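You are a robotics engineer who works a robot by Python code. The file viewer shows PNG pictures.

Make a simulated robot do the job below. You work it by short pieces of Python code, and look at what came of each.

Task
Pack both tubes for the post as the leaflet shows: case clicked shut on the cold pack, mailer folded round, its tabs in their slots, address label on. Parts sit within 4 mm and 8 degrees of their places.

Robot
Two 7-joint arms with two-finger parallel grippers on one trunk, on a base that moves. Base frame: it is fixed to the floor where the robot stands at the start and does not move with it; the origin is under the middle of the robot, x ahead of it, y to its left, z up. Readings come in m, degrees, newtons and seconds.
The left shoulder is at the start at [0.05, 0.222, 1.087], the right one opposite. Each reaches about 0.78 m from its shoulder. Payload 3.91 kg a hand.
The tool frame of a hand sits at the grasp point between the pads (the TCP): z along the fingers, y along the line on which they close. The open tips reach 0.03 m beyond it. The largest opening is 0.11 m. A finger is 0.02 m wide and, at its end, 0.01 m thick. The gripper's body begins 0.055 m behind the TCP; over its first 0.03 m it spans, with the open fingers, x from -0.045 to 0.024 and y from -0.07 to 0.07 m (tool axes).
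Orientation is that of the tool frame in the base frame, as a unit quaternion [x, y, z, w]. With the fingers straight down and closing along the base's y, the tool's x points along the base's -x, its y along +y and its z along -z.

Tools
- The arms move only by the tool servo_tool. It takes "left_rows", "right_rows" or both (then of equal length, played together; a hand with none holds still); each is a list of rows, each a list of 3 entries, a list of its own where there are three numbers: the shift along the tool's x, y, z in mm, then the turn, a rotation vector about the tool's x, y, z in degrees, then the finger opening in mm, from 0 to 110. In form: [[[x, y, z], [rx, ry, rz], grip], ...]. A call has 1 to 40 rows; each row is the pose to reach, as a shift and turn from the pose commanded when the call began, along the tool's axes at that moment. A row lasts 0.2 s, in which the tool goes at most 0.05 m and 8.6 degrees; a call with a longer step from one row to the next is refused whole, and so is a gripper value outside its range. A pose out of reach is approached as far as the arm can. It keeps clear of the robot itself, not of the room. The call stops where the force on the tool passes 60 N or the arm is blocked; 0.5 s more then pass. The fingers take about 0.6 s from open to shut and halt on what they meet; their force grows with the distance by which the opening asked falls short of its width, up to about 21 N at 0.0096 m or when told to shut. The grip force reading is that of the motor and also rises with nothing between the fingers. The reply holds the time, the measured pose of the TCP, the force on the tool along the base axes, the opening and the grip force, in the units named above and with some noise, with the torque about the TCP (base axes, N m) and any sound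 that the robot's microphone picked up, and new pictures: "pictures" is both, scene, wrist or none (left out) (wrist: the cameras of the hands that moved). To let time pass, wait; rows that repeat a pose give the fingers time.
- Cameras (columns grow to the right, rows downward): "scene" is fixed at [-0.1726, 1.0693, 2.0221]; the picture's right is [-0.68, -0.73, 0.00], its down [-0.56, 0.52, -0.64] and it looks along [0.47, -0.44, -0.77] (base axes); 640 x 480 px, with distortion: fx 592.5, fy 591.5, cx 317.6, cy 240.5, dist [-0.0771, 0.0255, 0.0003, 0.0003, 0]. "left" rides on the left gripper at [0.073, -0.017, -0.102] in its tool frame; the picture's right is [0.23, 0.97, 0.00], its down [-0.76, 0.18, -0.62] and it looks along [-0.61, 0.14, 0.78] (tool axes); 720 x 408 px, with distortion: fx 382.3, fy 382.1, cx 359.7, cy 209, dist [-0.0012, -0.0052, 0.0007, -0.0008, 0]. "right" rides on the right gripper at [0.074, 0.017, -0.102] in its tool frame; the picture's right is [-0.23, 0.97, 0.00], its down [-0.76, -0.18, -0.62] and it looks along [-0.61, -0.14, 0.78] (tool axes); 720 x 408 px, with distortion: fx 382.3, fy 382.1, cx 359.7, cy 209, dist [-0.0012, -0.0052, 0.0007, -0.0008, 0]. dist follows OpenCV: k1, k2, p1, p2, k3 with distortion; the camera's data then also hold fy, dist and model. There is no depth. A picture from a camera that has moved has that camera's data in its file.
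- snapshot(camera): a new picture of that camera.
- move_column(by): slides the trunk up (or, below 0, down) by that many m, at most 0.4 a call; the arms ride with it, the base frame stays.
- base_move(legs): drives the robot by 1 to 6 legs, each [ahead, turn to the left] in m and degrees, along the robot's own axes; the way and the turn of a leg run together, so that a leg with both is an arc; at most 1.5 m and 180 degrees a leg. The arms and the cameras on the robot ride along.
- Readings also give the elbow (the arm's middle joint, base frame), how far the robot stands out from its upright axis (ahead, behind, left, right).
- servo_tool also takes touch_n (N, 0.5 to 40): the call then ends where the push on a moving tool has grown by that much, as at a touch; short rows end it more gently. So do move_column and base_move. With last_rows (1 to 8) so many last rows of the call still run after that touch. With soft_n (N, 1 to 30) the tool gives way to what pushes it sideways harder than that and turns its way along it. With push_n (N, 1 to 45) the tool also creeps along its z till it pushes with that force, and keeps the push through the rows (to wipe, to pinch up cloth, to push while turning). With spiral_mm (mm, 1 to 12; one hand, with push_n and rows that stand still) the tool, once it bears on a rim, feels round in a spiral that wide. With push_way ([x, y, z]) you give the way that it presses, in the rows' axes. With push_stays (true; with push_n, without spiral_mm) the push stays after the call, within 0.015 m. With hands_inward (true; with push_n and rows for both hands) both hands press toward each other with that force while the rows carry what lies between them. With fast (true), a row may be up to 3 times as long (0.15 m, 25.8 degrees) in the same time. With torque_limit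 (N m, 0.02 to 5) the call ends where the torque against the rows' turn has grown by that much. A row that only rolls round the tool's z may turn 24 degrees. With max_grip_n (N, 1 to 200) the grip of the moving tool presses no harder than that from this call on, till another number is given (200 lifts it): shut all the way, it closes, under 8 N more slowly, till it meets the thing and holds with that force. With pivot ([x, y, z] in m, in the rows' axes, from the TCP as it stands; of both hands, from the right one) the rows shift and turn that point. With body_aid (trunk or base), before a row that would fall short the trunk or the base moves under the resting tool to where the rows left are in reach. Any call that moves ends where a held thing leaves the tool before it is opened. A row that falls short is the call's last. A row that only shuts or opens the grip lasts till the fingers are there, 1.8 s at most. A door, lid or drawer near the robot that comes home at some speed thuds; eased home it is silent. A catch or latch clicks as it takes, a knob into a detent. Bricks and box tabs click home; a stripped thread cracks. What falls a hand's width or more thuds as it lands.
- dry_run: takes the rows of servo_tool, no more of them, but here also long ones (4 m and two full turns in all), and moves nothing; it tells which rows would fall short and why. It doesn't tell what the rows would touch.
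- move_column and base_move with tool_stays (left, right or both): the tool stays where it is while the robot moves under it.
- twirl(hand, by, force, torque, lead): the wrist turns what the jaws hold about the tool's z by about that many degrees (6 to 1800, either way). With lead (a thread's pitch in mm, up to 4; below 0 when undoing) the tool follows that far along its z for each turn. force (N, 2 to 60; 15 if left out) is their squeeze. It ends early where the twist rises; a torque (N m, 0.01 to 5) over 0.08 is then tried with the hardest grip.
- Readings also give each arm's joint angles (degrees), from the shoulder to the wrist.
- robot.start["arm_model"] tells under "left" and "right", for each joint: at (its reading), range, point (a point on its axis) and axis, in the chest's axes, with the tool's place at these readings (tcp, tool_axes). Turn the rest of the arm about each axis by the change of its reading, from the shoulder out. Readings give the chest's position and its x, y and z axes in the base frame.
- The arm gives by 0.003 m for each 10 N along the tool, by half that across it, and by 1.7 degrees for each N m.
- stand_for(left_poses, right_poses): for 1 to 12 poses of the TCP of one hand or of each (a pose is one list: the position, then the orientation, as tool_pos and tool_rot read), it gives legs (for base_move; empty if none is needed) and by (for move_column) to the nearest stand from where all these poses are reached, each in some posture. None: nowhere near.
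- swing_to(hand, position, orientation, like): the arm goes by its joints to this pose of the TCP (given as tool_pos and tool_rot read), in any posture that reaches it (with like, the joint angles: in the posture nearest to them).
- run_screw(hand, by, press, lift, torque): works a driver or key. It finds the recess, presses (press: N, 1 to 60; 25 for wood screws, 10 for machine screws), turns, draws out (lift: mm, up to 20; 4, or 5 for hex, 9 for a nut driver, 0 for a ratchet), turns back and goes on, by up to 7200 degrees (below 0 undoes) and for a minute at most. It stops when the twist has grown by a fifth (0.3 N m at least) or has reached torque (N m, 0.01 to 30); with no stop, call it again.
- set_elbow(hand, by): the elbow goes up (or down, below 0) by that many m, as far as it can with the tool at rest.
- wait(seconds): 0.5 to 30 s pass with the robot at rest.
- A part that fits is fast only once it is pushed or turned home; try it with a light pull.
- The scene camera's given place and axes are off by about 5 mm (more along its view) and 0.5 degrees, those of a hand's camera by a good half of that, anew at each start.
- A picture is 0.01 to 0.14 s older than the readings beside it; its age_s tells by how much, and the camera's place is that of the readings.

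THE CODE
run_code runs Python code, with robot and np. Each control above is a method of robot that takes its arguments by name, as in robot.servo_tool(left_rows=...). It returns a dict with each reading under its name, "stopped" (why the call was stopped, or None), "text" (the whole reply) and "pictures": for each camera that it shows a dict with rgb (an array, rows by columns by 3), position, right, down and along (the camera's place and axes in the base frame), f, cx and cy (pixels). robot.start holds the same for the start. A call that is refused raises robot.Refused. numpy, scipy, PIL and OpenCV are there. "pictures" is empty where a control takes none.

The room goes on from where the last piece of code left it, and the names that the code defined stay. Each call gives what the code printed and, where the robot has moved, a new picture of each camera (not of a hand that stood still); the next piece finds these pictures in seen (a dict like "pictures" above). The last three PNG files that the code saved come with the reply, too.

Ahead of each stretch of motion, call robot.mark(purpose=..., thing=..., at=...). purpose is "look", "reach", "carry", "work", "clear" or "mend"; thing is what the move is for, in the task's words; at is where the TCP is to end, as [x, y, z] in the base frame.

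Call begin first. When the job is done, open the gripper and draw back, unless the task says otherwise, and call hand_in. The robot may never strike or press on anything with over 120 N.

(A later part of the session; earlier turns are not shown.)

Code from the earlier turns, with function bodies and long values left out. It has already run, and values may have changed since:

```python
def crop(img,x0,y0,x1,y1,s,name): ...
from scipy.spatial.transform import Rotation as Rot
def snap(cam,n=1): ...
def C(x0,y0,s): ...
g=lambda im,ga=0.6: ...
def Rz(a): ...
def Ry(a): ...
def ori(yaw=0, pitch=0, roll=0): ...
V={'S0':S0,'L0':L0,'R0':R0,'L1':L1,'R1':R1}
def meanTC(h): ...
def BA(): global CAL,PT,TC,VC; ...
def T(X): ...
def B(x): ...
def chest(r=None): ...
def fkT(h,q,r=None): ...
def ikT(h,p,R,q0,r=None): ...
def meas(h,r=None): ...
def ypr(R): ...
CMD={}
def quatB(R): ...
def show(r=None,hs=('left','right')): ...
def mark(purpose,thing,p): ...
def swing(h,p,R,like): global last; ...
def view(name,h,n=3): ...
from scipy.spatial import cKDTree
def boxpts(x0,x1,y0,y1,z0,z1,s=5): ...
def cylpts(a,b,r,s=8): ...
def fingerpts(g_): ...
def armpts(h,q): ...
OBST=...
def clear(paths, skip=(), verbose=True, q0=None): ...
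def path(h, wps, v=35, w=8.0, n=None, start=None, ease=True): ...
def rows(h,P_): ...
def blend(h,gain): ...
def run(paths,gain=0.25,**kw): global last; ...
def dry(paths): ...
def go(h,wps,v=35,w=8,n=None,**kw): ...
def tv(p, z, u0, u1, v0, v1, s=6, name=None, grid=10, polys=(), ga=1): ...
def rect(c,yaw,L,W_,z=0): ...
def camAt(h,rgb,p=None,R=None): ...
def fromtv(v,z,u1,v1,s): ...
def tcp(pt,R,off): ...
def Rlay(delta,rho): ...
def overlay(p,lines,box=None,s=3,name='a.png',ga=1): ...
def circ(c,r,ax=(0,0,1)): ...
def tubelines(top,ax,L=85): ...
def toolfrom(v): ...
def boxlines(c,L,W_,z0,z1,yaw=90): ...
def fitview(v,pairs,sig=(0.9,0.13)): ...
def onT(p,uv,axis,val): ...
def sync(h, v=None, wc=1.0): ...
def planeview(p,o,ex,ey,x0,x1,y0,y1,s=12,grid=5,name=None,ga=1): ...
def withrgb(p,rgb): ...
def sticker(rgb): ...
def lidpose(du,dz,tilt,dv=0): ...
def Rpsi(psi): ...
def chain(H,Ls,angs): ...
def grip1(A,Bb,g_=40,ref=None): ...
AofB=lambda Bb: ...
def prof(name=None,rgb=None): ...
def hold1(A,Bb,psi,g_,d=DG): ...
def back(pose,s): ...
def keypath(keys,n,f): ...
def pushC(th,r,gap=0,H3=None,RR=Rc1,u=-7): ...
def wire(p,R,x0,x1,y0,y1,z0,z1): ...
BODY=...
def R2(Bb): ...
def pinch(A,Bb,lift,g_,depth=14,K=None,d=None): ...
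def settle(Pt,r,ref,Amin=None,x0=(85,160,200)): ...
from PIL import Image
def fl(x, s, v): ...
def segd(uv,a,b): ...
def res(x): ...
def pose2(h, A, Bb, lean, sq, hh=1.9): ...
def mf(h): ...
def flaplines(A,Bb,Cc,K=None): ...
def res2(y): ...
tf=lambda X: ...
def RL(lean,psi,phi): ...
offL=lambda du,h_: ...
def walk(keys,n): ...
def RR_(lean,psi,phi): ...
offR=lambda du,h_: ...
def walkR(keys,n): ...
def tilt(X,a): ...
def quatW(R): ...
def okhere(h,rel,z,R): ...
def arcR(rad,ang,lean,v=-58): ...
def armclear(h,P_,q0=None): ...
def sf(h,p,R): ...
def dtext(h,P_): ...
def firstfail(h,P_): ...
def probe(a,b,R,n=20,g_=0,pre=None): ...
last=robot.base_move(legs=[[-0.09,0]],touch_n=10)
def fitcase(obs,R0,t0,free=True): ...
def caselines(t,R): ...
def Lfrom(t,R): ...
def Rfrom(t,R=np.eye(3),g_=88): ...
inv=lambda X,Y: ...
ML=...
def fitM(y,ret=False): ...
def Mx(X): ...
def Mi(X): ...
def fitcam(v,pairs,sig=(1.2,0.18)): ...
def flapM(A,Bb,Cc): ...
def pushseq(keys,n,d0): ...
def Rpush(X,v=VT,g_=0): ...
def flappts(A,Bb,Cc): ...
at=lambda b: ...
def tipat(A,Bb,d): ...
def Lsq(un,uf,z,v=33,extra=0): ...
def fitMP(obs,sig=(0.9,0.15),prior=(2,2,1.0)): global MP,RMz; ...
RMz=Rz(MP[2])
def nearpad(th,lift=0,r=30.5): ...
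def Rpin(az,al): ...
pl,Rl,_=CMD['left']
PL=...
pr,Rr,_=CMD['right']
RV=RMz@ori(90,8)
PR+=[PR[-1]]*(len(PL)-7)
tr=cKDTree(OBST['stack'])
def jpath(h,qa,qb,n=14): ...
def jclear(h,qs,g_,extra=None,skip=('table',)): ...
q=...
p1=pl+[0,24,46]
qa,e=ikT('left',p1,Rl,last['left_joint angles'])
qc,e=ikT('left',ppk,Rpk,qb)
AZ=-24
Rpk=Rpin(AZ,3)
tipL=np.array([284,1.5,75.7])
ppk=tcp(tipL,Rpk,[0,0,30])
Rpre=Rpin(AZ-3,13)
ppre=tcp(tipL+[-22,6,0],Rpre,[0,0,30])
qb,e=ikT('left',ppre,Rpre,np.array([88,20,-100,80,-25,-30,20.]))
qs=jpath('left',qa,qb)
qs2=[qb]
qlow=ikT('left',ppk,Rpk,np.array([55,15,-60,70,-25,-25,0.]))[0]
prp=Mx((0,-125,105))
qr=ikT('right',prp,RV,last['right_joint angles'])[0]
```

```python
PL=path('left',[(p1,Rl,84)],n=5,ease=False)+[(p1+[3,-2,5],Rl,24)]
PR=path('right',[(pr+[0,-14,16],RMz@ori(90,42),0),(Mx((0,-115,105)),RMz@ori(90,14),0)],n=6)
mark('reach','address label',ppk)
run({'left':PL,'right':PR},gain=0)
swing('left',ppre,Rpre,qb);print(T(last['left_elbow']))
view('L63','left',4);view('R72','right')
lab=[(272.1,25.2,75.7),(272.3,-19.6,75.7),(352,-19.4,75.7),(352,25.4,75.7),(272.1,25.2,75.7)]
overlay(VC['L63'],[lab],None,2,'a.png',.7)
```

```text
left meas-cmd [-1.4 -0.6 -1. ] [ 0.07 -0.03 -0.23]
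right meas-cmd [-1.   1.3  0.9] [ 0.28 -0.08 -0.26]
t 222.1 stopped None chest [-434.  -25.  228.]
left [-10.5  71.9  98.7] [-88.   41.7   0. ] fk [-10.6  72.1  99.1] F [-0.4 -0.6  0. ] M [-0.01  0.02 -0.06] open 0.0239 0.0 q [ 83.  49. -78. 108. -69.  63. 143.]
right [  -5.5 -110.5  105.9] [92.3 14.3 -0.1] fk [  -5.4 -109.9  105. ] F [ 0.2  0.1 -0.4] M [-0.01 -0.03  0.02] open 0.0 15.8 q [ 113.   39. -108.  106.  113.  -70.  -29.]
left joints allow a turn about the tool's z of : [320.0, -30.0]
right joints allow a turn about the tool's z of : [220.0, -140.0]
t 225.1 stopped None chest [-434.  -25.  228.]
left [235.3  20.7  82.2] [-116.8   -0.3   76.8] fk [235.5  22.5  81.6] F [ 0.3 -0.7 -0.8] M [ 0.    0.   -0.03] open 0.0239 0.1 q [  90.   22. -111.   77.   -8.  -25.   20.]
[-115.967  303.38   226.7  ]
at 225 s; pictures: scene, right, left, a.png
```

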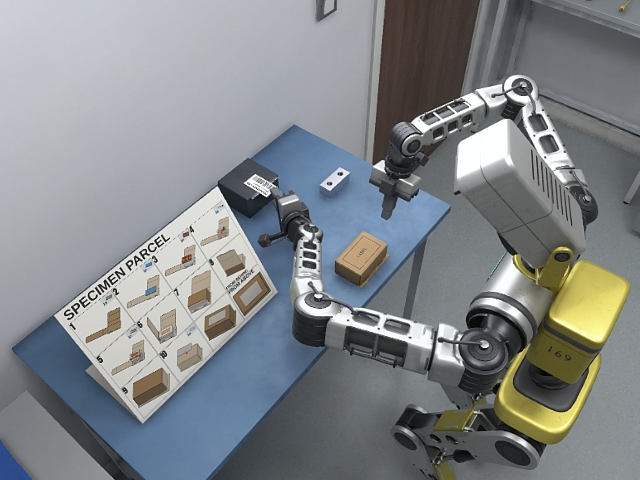

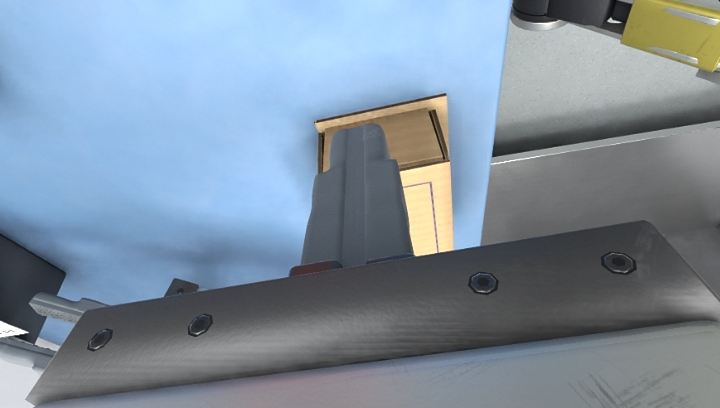

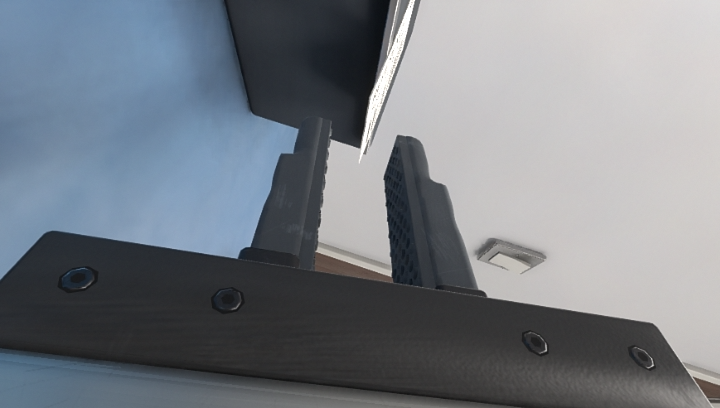

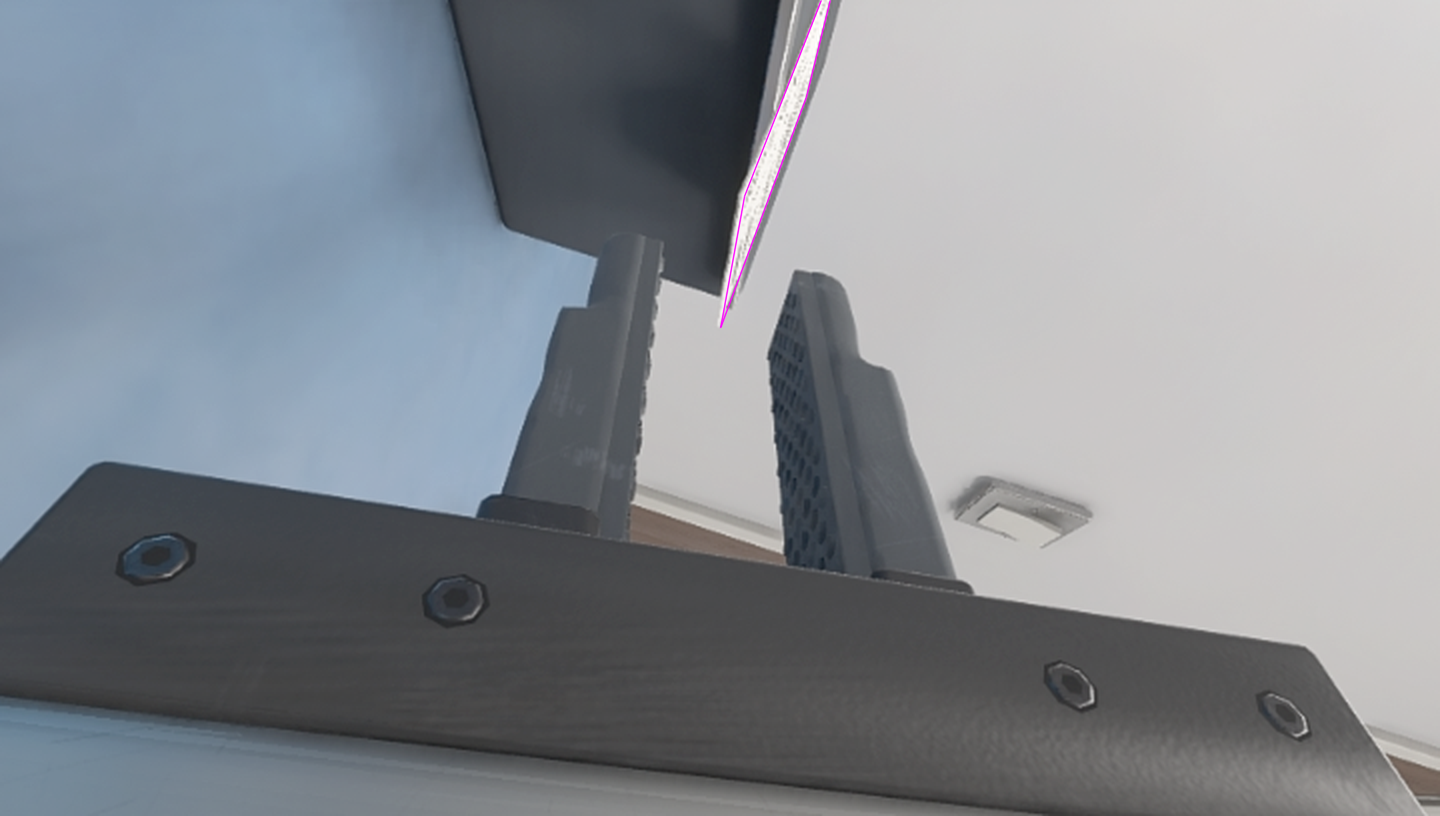

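```python
sync('left','L63')
Rpk=Rpin(AZ,1.8);tipL=np.array([284,1.5,75.7]);ppk=tcp(tipL,Rpk,[0,0,30])
PL=path('left',[(ppk,Rpk,24)],n=4)+[(ppk,Rpk,24),(ppk,Rpk,0)]
dry({'left':PL})
run({'left':PL},gain=0);print(T(last['left_elbow']))
view('L64','left',4)
overlay(VC['L64'],[lab],(240,0,520,280),4,'a.png',.7)
S=withrgb(VC['S0'],snap('scene',6)['rgb']);overlay(S,[lab],(200,140,420,310),6,'b.png')
```

```text
sync left [235.6  21.   82.2] [-116.89   -0.21   76.92]
every row is in reach
left meas-cmd [-0.9  0.1  1.6] [-0.34  0.33 -0.28]
t 226.8 stopped None chest [-434.  -25.  228.]
left [255.7  13.7  78.2] [-114.3    0.4   88. ] fk [256.1  15.1  77.2] F [-1.2 -0.1  0.2] M [-0.09 -0.02  0.01] open 0.0003 21.0 q [ 76.  19. -96.  68. -34. -27.  30.]
left_mean force : [0.08, -0.15, 0.22]
right_mean force : [0.03, 0.03, 0.18]
left joints allow a turn about the tool's z of : [240.0, -290.0]
[-119.339  287.095  158.2  ]
at 227 s; pictures: scene, left, a.png, b.png
```

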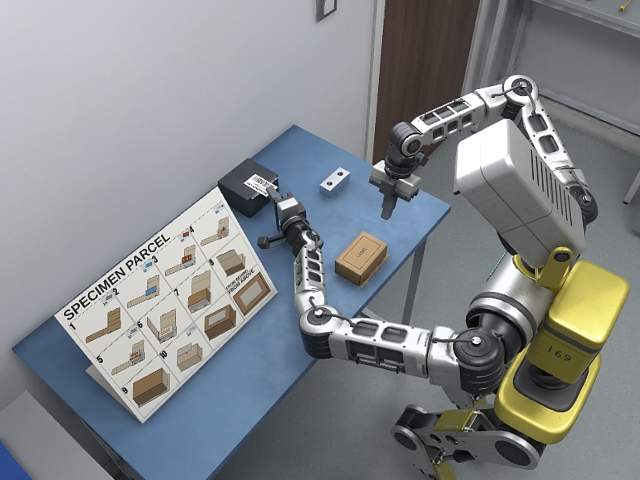

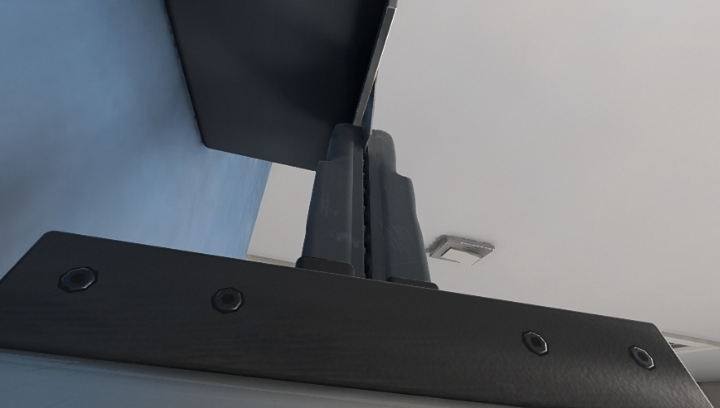

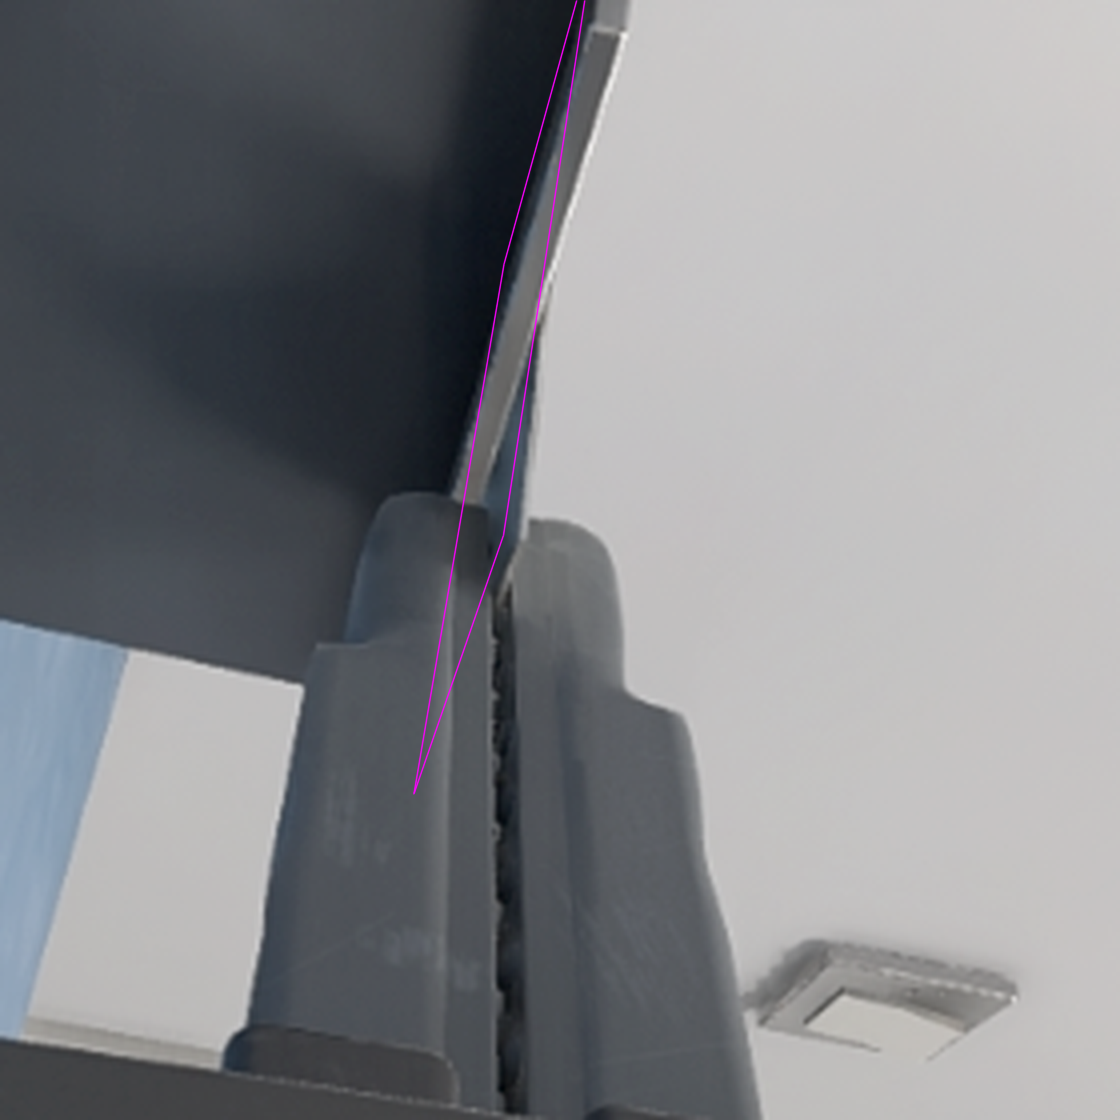

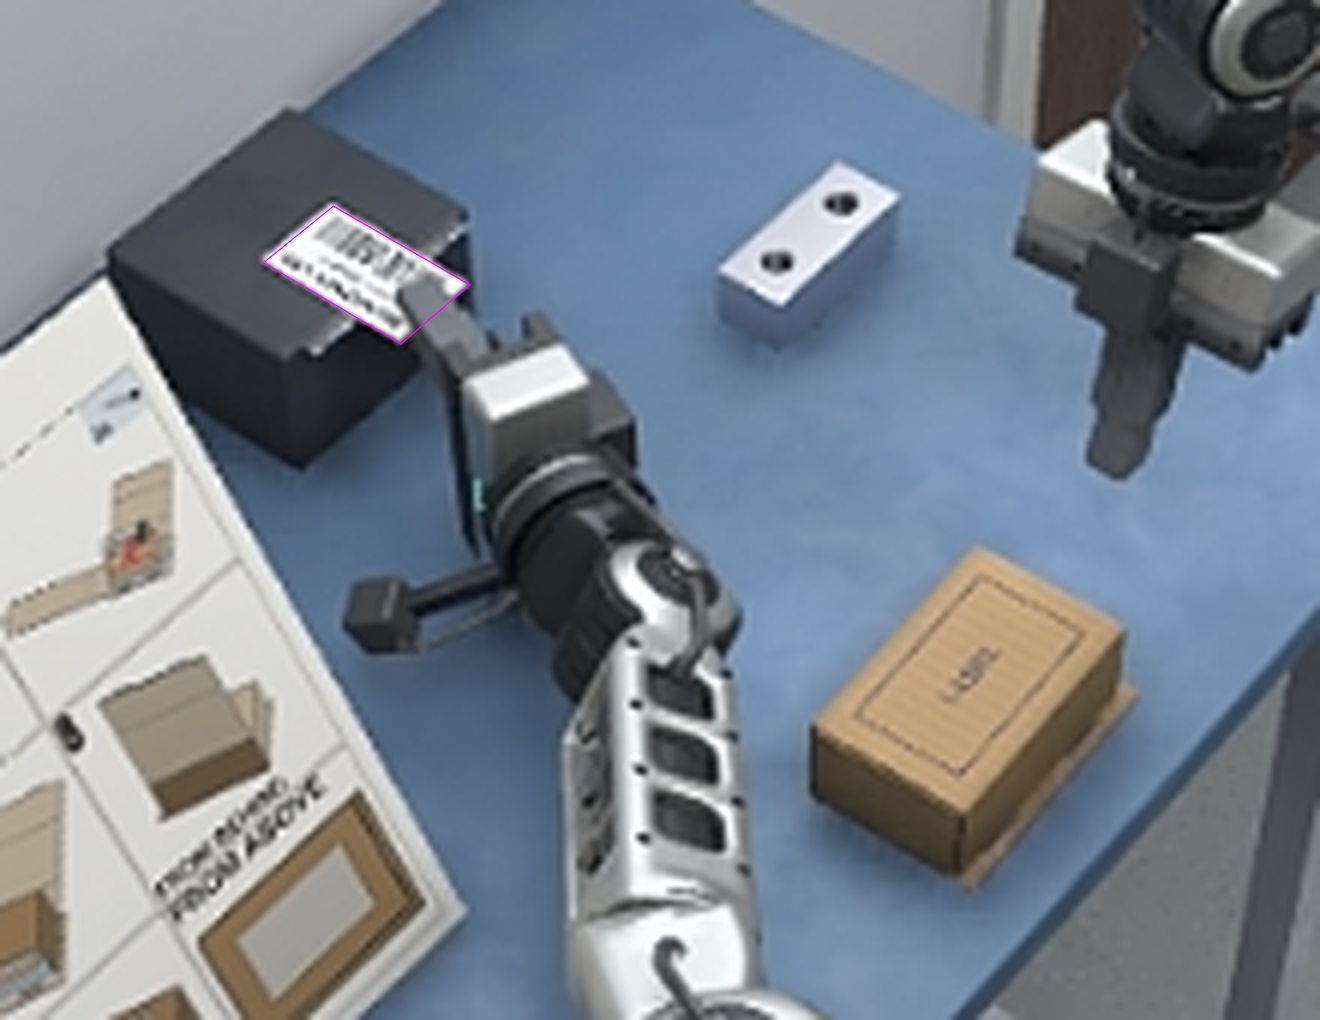

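```python
pk_,Rk_=np.mean([meas('left')[0],fkT('left',last['left_joint angles'])[0],CMD['left'][0],toolfrom('L64')[0]],0),meas('left')[1]
mark('carry','address label',Mx((10,56,63)))
run({'left':[(ppk+np.array(d),Rpk,0) for d in((-0.7,0,1.8),(-2.4,0,5.5),(-4.4,0,10),(-6.4,0,14.5),(-8,0,18))]},gain=0,touch_n=14)
view('L65','left',4)
crop(g(V['L65']['rgb'],.7),240,0,520,280,4,'a.png')
S=withrgb(VC['S0'],snap('scene',6)['rgb']);overlay(S,[np.array(lab)+[-8,0,18]],(200,140,340,250),9,'b.png')
```

```text
left meas-cmd [-0.5  0.5 -0.8] [-0.19  0.23 -0.23]
t 228.2 stopped None chest [-434.  -25.  228.]
left [248.1  14.1  93.8] [-114.2    0.3   88.1] fk [247.1  14.6  94.5] F [-0.4 -0.6  0.2] M [0.   0.   0.01] open 0.0001 21.3 q [ 79.  20. -98.  72. -28. -29.  26.]
left joints allow a turn about the tool's z of : [240.0, -280.0]
at 228 s; pictures: scene, left, a.png, b.png
```

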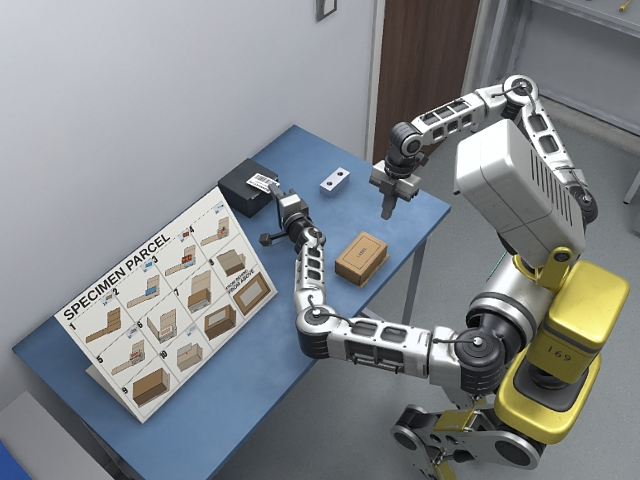

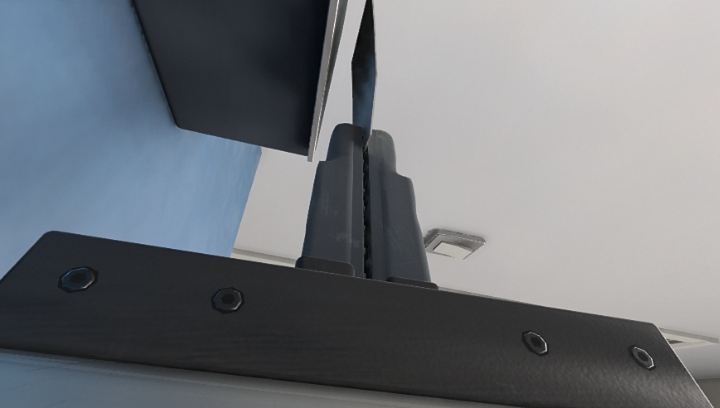

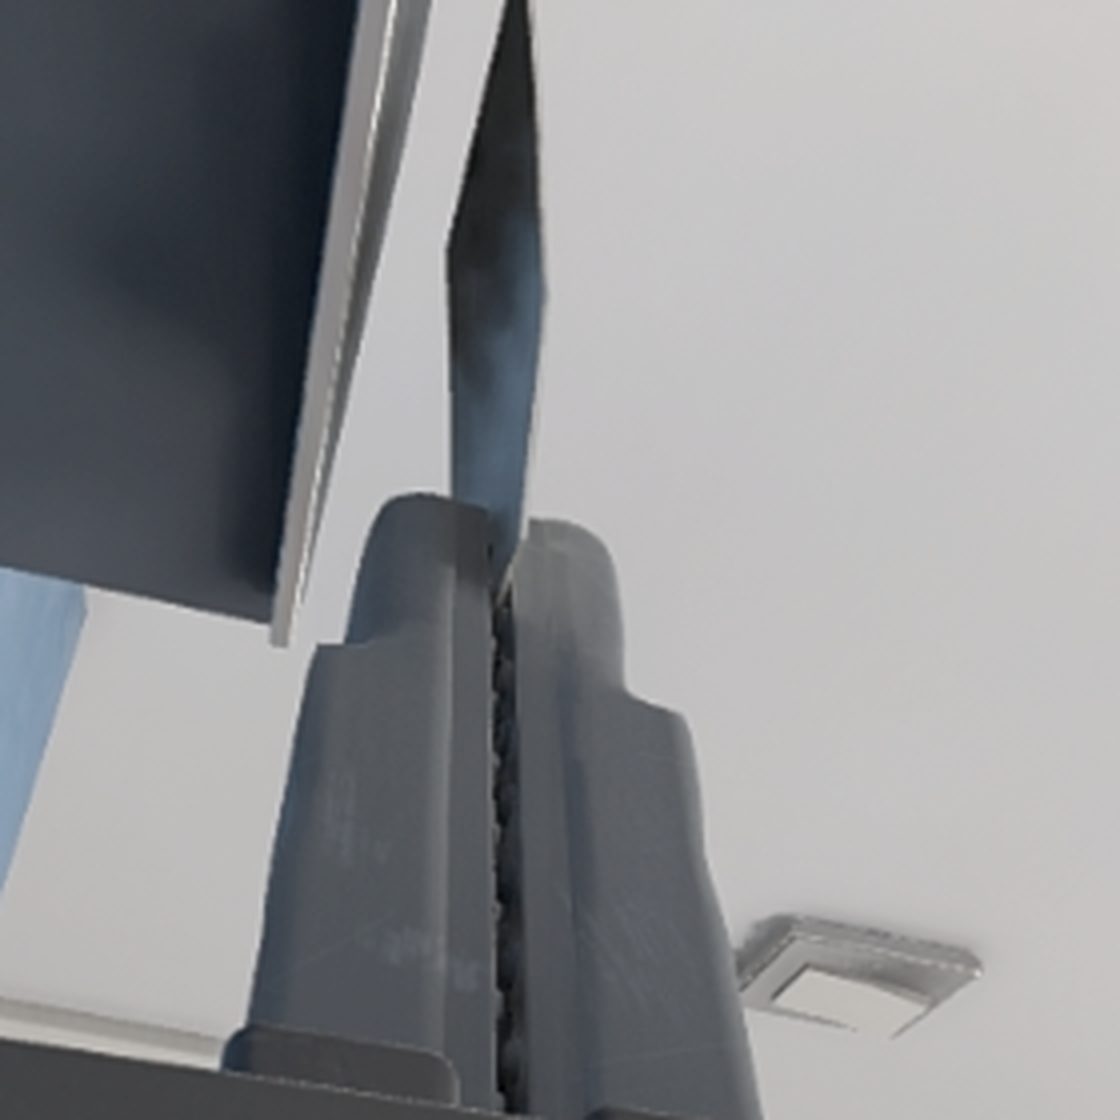

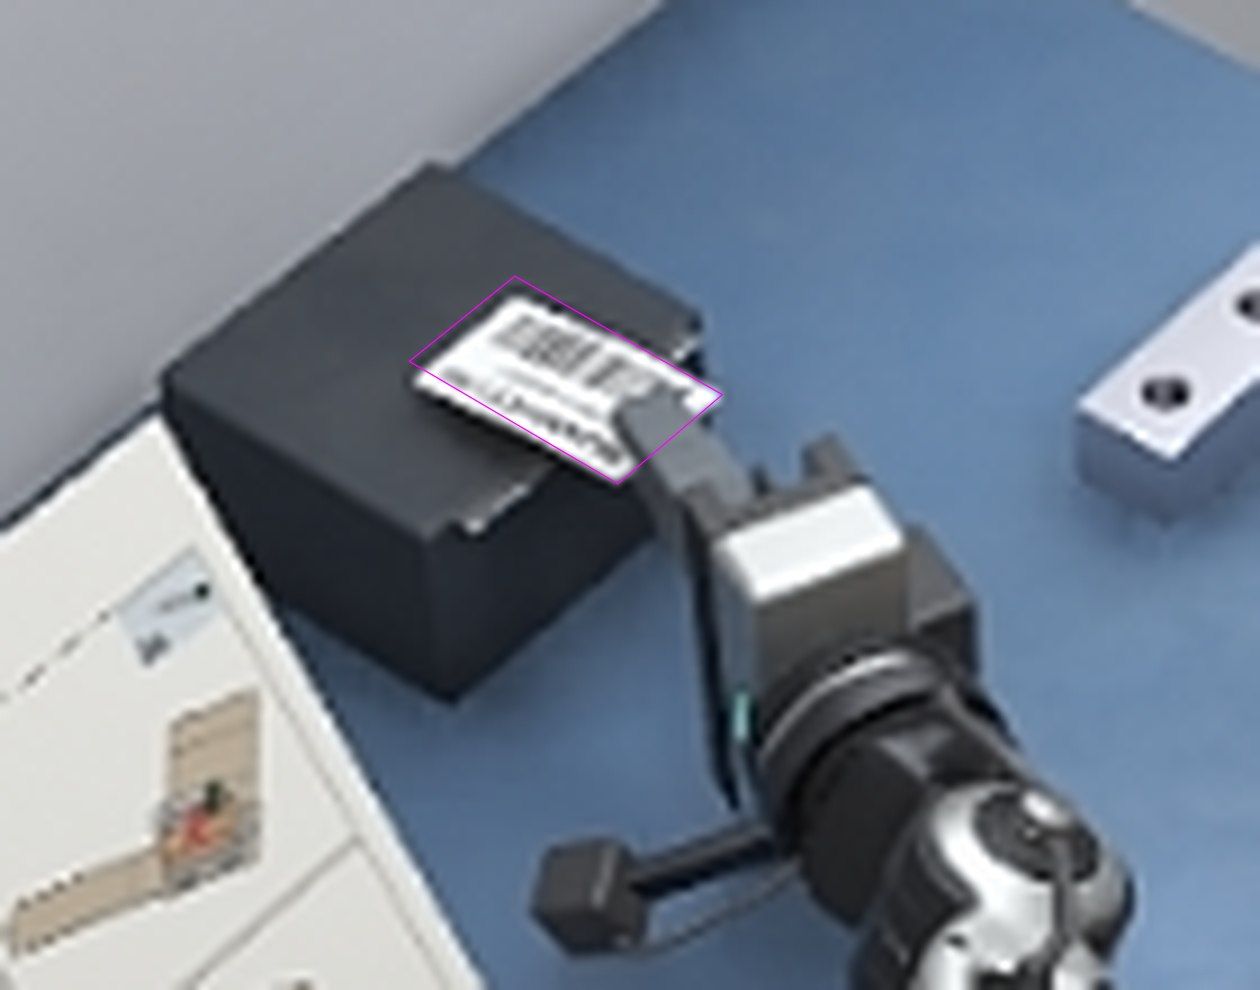

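```python
c4=C(240,0,4)
camk=camAt('left',V['L65']['rgb'],pk_,Rk_)
for k,uv,v in(('held corner L',(500,606),25.2),('edge L',(523,540),25.2),('edge L',(548,295),25.2),('edge L',(532,0),25.2),('far corner R',(446,252),-19.6),('edge R',(451,480),-19.6)):print(k,onT(camk,c4(*uv),1,v).round(1))
# label frame: origin middle of the held end, x along the label
oL=np.array([272.2,2.8,75.7]);RlT=Rk_.copy();plT=pk_-oL
def Lab(pt,at,tiltdeg,yaw=0):
    R=RMz@Rz(-90+yaw)@Ry(tiltdeg);o=Mx(at)-R@np.array(pt,float);return (o+R@plT,R@RlT,0)
farE=(79.3,0,-8.5)
pA,RA,_=Lab(farE,(0,-39,48.3+16),4)
q0=np.array(last['left_joint angles'])
pm,Rm=ppk+[-28,2,42],Rpin(AZ-4,8);qa=ikT('left',pm,Rm,q0)[0]
qb,e=ikT('left',pA,RA,np.array([65,45,-80,95,-30,60,20.]));print(pA,qb.round(),e,fkT('left',qb)[2][[3,5]].round())
held=(boxpts(0,80,-22.5,22.5,-9,1,5)-plT)@RlT
OBST.pop('label',None)
OBST['rhand']=np.vstack([fingerpts(0)@CMD['right'][1].T+CMD['right'][0],BODY['right']@CMD['right'][1].T+CMD['right'][0],armpts('right',last['right_joint angles'])])
qs=jpath('left',qa,qb);jclear('left',qs,0,held);print(np.array([fkT('left',q)[0] for q in qs]).round())
qs=jpath('left',q0,qb);jclear('left',qs,0,held)
pF,RF,_=Lab(farE,(0,-39,48.3),4);jclear('left',[ikT('left',pF,RF,qb)[0]],0,held);OBST.pop('rhand');
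```

```text
held corner L [265.7  25.2  75.9]
edge L [272.6  25.2  76.9]
edge L [300.2  25.2  76. ]
edge L [340.1  25.2  69.9]
far corner R [352.4 -19.6  67.4]
edge R [315.4 -19.6  73.3]
[-1.058 58.85  81.201] [ 64.  39. -72.  78. -25.  78.  -0.] 0.05131855239585278 [[-179.  379.  125.]
 [  69.  234.  100.]]
{'fing/disp': (48.4, 0), 'body/leaflet': (27.1, 0), 'held/disp': (3.3, 2), 'body/top': (30.0, 13), 'arm/leaflet': (19.8, 13), 'held/rack': (40.2, 6), 'body/stack': (12.1, 10), 'fing/stack': (17.5, 13), 'held/stack': (15.3, 13), 'held/rhand': (31.3, 11)}
[[229.  16. 119.]
 [218.   4. 111.]
 [205.  -6. 105.]
 [191. -14. 100.]
 [175. -19.  97.]
 [157. -21.  94.]
 [139. -21.  92.]
 [120. -17.  90.]
 [100. -11.  89.]
 [ 80.  -3.  87.]
 [ 60.   9.  86.]
 [ 39.  23.  85.]
 [ 19.  40.  83.]
 [ -1.  59.  81.]]
{'fing/disp': (22.1, 0), 'body/leaflet': (37.0, 13), 'body/top': (13.1, 7), 'arm/stack': (35.1, 0), 'arm/top': (44.6, 2), 'held/disp': (0.6, 3), 'arm/leaflet': (14.0, 9), 'held/top': (28.4, 6), 'fing/top': (40.9, 6), 'held/rack': (26.2, 7), 'body/stack': (9.5, 10), 'fing/stack': (9.4, 11), 'held/stack': (3.4, 11), 'held/rhand': (37.1, 12)}
{'fing/stack': (1.9, 0), 'fing/top': (49.9, 0), 'body/leaflet': (33.9, 0), 'body/stack': (41.4, 0), 'body/top': (14.0, 0), 'arm/leaflet': (12.3, 0), 'arm/top': (34.7, 0), 'held/stack': (0.3, 0), 'held/top': (47.8, 0)}
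at 228 s; pictures: none, as the robot has not moved
```

```python
TILT=8
pm,Rm=ppk+[-30,2,62],Rpin(AZ-4,8);qa=ikT('left',pm,Rm,q0)[0]
pA,RA,_=Lab(farE,(0,-39,48.3+30),TILT+2);qb,e=ikT('left',pA,RA,np.array([68,42,-80,85,-30,70,0.]))
OBST['rhand']=np.vstack([fingerpts(0)@CMD['right'][1].T+CMD['right'][0],BODY['right']@CMD['right'][1].T+CMD['right'][0],armpts('right',last['right_joint angles'])])
jclear('left',jpath('left',qa,qb),0,held);OBST.pop('rhand')
run({'left':path('left',[(pm,Rm,0)],n=3,ease=False)},gain=0)
swing('left',pA,RA,qb);sync('left')
RV=RMz@ori(90,0)
def Rtip(v,z,g_=0,u=0):return (Mx((u,v,z+30)),RV,g_)
PL=path('left',[Lab(farE,(0,-39,48.3+7),TILT)],n=5);PR=path('right',[Rtip(-50,70,70)],n=5)
clear({'left':PL,'right':PR},skip=('table',))
run({'left':PL,'right':PR},gain=0)
view('L66','left',4);view('R73','right',4)
Image.fromarray(g(V['R73']['rgb'],1.4)).resize((1440,816),Image.LANCZOS).save('a.png')
Image.fromarray(g(V['L66']['rgb'],.7)).resize((1440,816),Image.LANCZOS).save('b.png')
```

```text
{'body/leaflet': (28.3, 0), 'held/disp': (26.8, 2), 'arm/leaflet': (38.3, 13), 'body/stack': (24.8, 10), 'held/stack': (29.2, 13), 'fing/stack': (40.1, 13), 'held/rhand': (31.3, 11)}
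left meas-cmd [-0.5  0.2  0.1] [-0.31  0.13  0.04]
t 229.3 stopped None chest [-434.  -25.  228.]
left [226.1  15.9 138.7] [-118.     0.3   82. ] fk [225.   16.  138.2] F [-0.4 -0.7 -0.2] M [ 0.01 -0.02  0.02] open 0.0001 20.8 q [  92.   25. -106.   83.   -7.  -27.   17.]
left joints allow a turn about the tool's z of : [240.0, -290.0]
t 232.1 stopped None chest [-434.  -25.  228.]
left [ -1.4  56.4 105. ] [158.6   4.2  78.8] fk [ -1.8  57.8 104.7] F [-0.6  1.  -0.5] M [-0.01  0.03 -0.02] open 0.0001 20.8 q [ 72.  41. -78.  81. -24.  75.   5.]
sync left [ -1.4  56.9 104.9] [158.65   4.37  78.81]
{'l -ikerr': (-0.1, 2), 'l fing/stack': (14.9, 4), 'l body/table': (33.4, 4), 'l body/leaflet': (37.6, 4), 'l body/stack': (43.3, 4), 'l arm/leaflet': (24.2, 4), 'r -ikerr': (-0.1, 4), 'r fing/stack': (21.5, 4)} {'left': [68.0, 39.0, -78.0, 78.0, -24.0, 76.0, 0.0], 'right': [116.0, 19.0, -110.0, 96.0, 114.0, -77.0, -20.0]}
left meas-cmd [-0.4 -1.6 -0.3] [-0.16 -0.05 -0.27]
right meas-cmd [-0.1 -2.2 -1. ] [-0.24  0.09 -0.25]
t 233.5 stopped None chest [-434.  -25.  228.]
left [-1.4 55.9 78.4] [158.3   3.6  80.9] fk [-1.4 57.6 78.5] F [0.3 0.1 0.1] M [-0.03 -0.02 -0.05] open 0.0001 20.8 q [ 68.  39. -78.  78. -24.  76.   0.]
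right [ -7.5 -49.   99. ] [92.3 -0.2  0.1] fk [ -7.9 -46.6  98. ] F [ 0.8 -0.5  1. ] M [-0.05 -0.    0.  ] open 0.0698 0.1 q [ 115.   19. -110.   96.  113.  -78.  -19.]
left joints allow a turn about the tool's z of : [190.0, -210.0]
right joints allow a turn about the tool's z of : [220.0, -150.0]
at 234 s; pictures: scene, right, left, a.png, b.png
```

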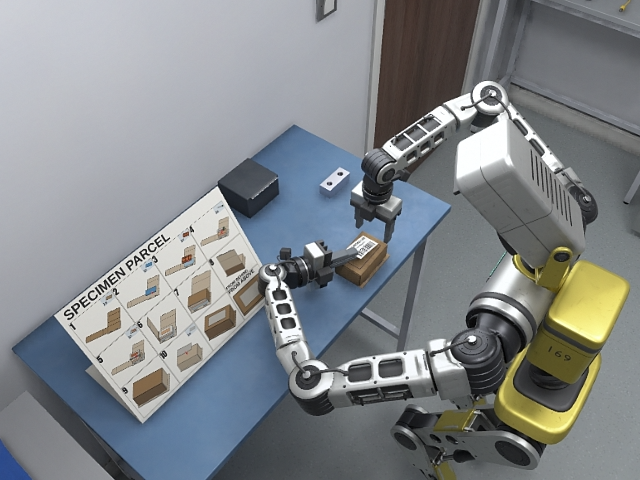

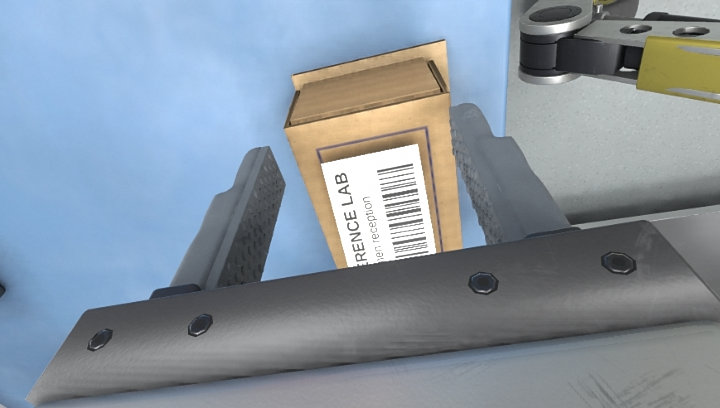

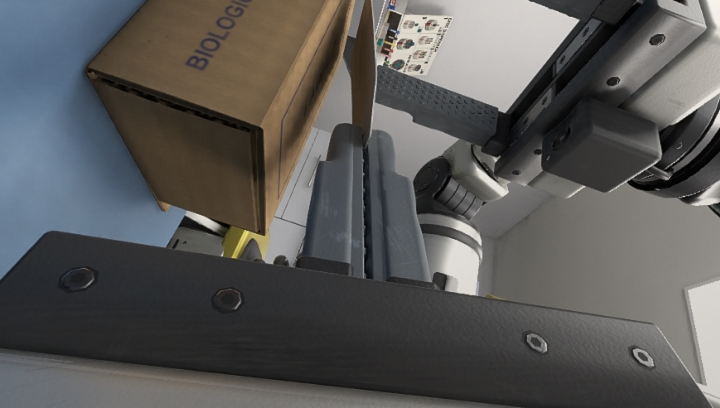

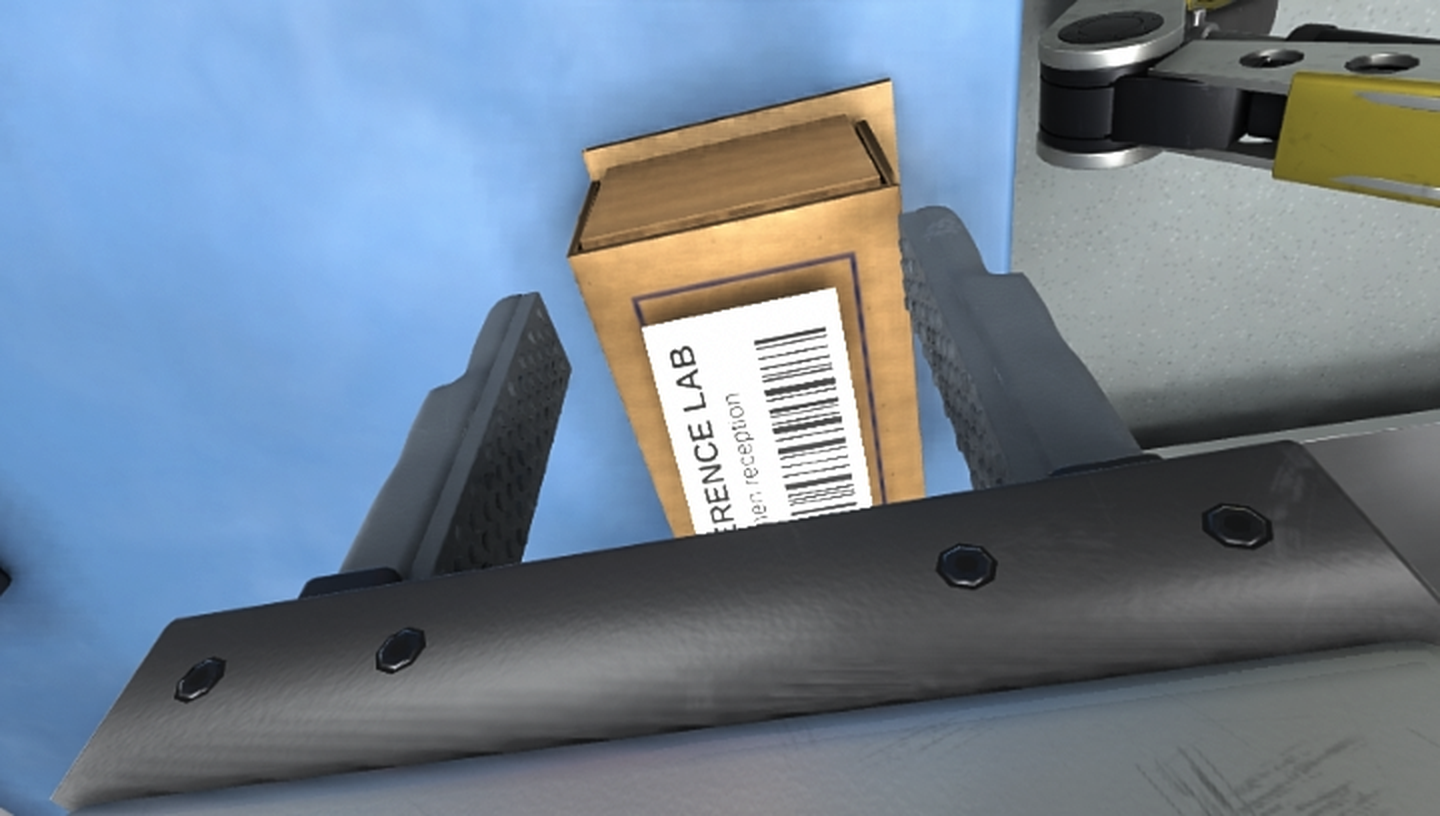

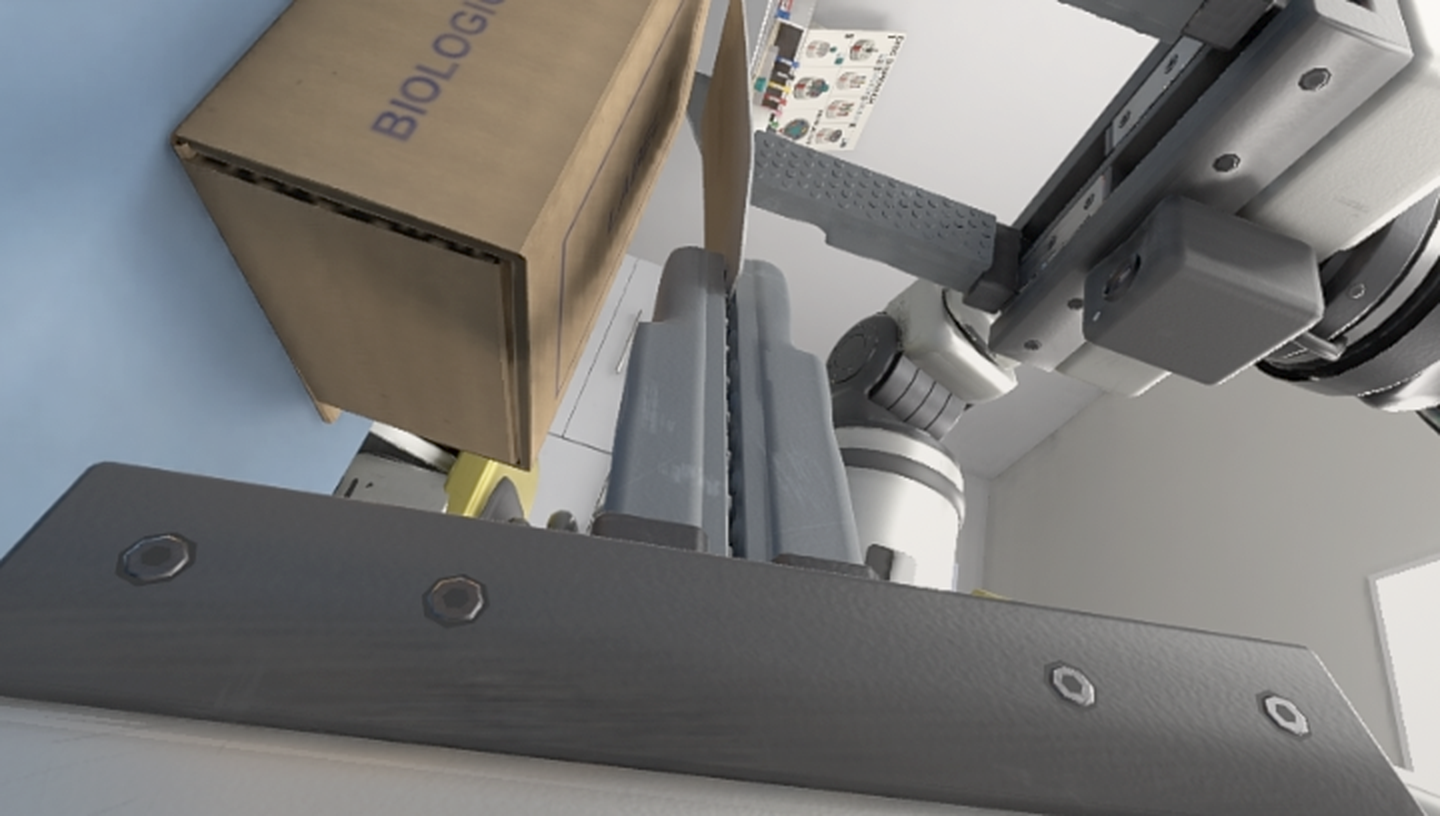

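```python
view('R74','right',4);view('L67','left',4)
crop(V['R74']['rgb'],0,0,720,408,2,'a.png');crop(V['L67']['rgb'],0,0,720,408,2,'b.png')
s=snap('scene',4);crop(s['rgb'],0,0,640,480,2,'c.png')
show()
print(plT,RlT.round(3));print(ML)
```

```text
t 233.5 stopped None chest [-434.  -25.  228.]
left [-1.4 55.9 78.4] [158.3   3.6  80.9] fk [-1.4 57.6 78.5] F [0.3 0.1 0.1] M [-0.03 -0.02 -0.05] open 0.0001 20.8 q [ 68.  39. -78.  78. -24.  76.   0.]
right [ -7.5 -49.   99. ] [92.3 -0.2  0.1] fk [ -7.9 -46.6  98. ] F [ 0.8 -0.5  1. ] M [-0.05 -0.    0.  ] open 0.0698 0.1 q [ 115.   19. -110.   96.  113.  -78.  -19.]
left joints allow a turn about the tool's z of : [190.0, -210.0]
right joints allow a turn about the tool's z of : [220.0, -150.0]
[-15.961  11.064   1.781] [[ 0.411  0.034  0.911]
 [ 0.912 -0.007 -0.411]
 [-0.008  0.999 -0.034]]
{'NR': (-43.8, -66.2, 3.3), 'NL': (-43.8, 58.6, 3.3), 's1o': (-38.45, -43, 3.3), 's1i': (-38.45, -17, 3.3), 's2i': (-38.45, 17, 3.3), 's2o': (-38.45, 43, 3.3), 'rNR': (-29.85, -52.6, 3.3), 'rNL': (-29.85, 52.6, 3.3), 'S1o': (-33.95, -43, 3.3), 'S2i': (-33.95, 17, 3.3), 'S1i': (-33.95, -17, 3.3), 'S2o': (-33.95, 43, 3.3), 'NL0': (-43.8, 58.6, 0.3)}
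at 234 s; pictures: a.png, b.png, c.png
```

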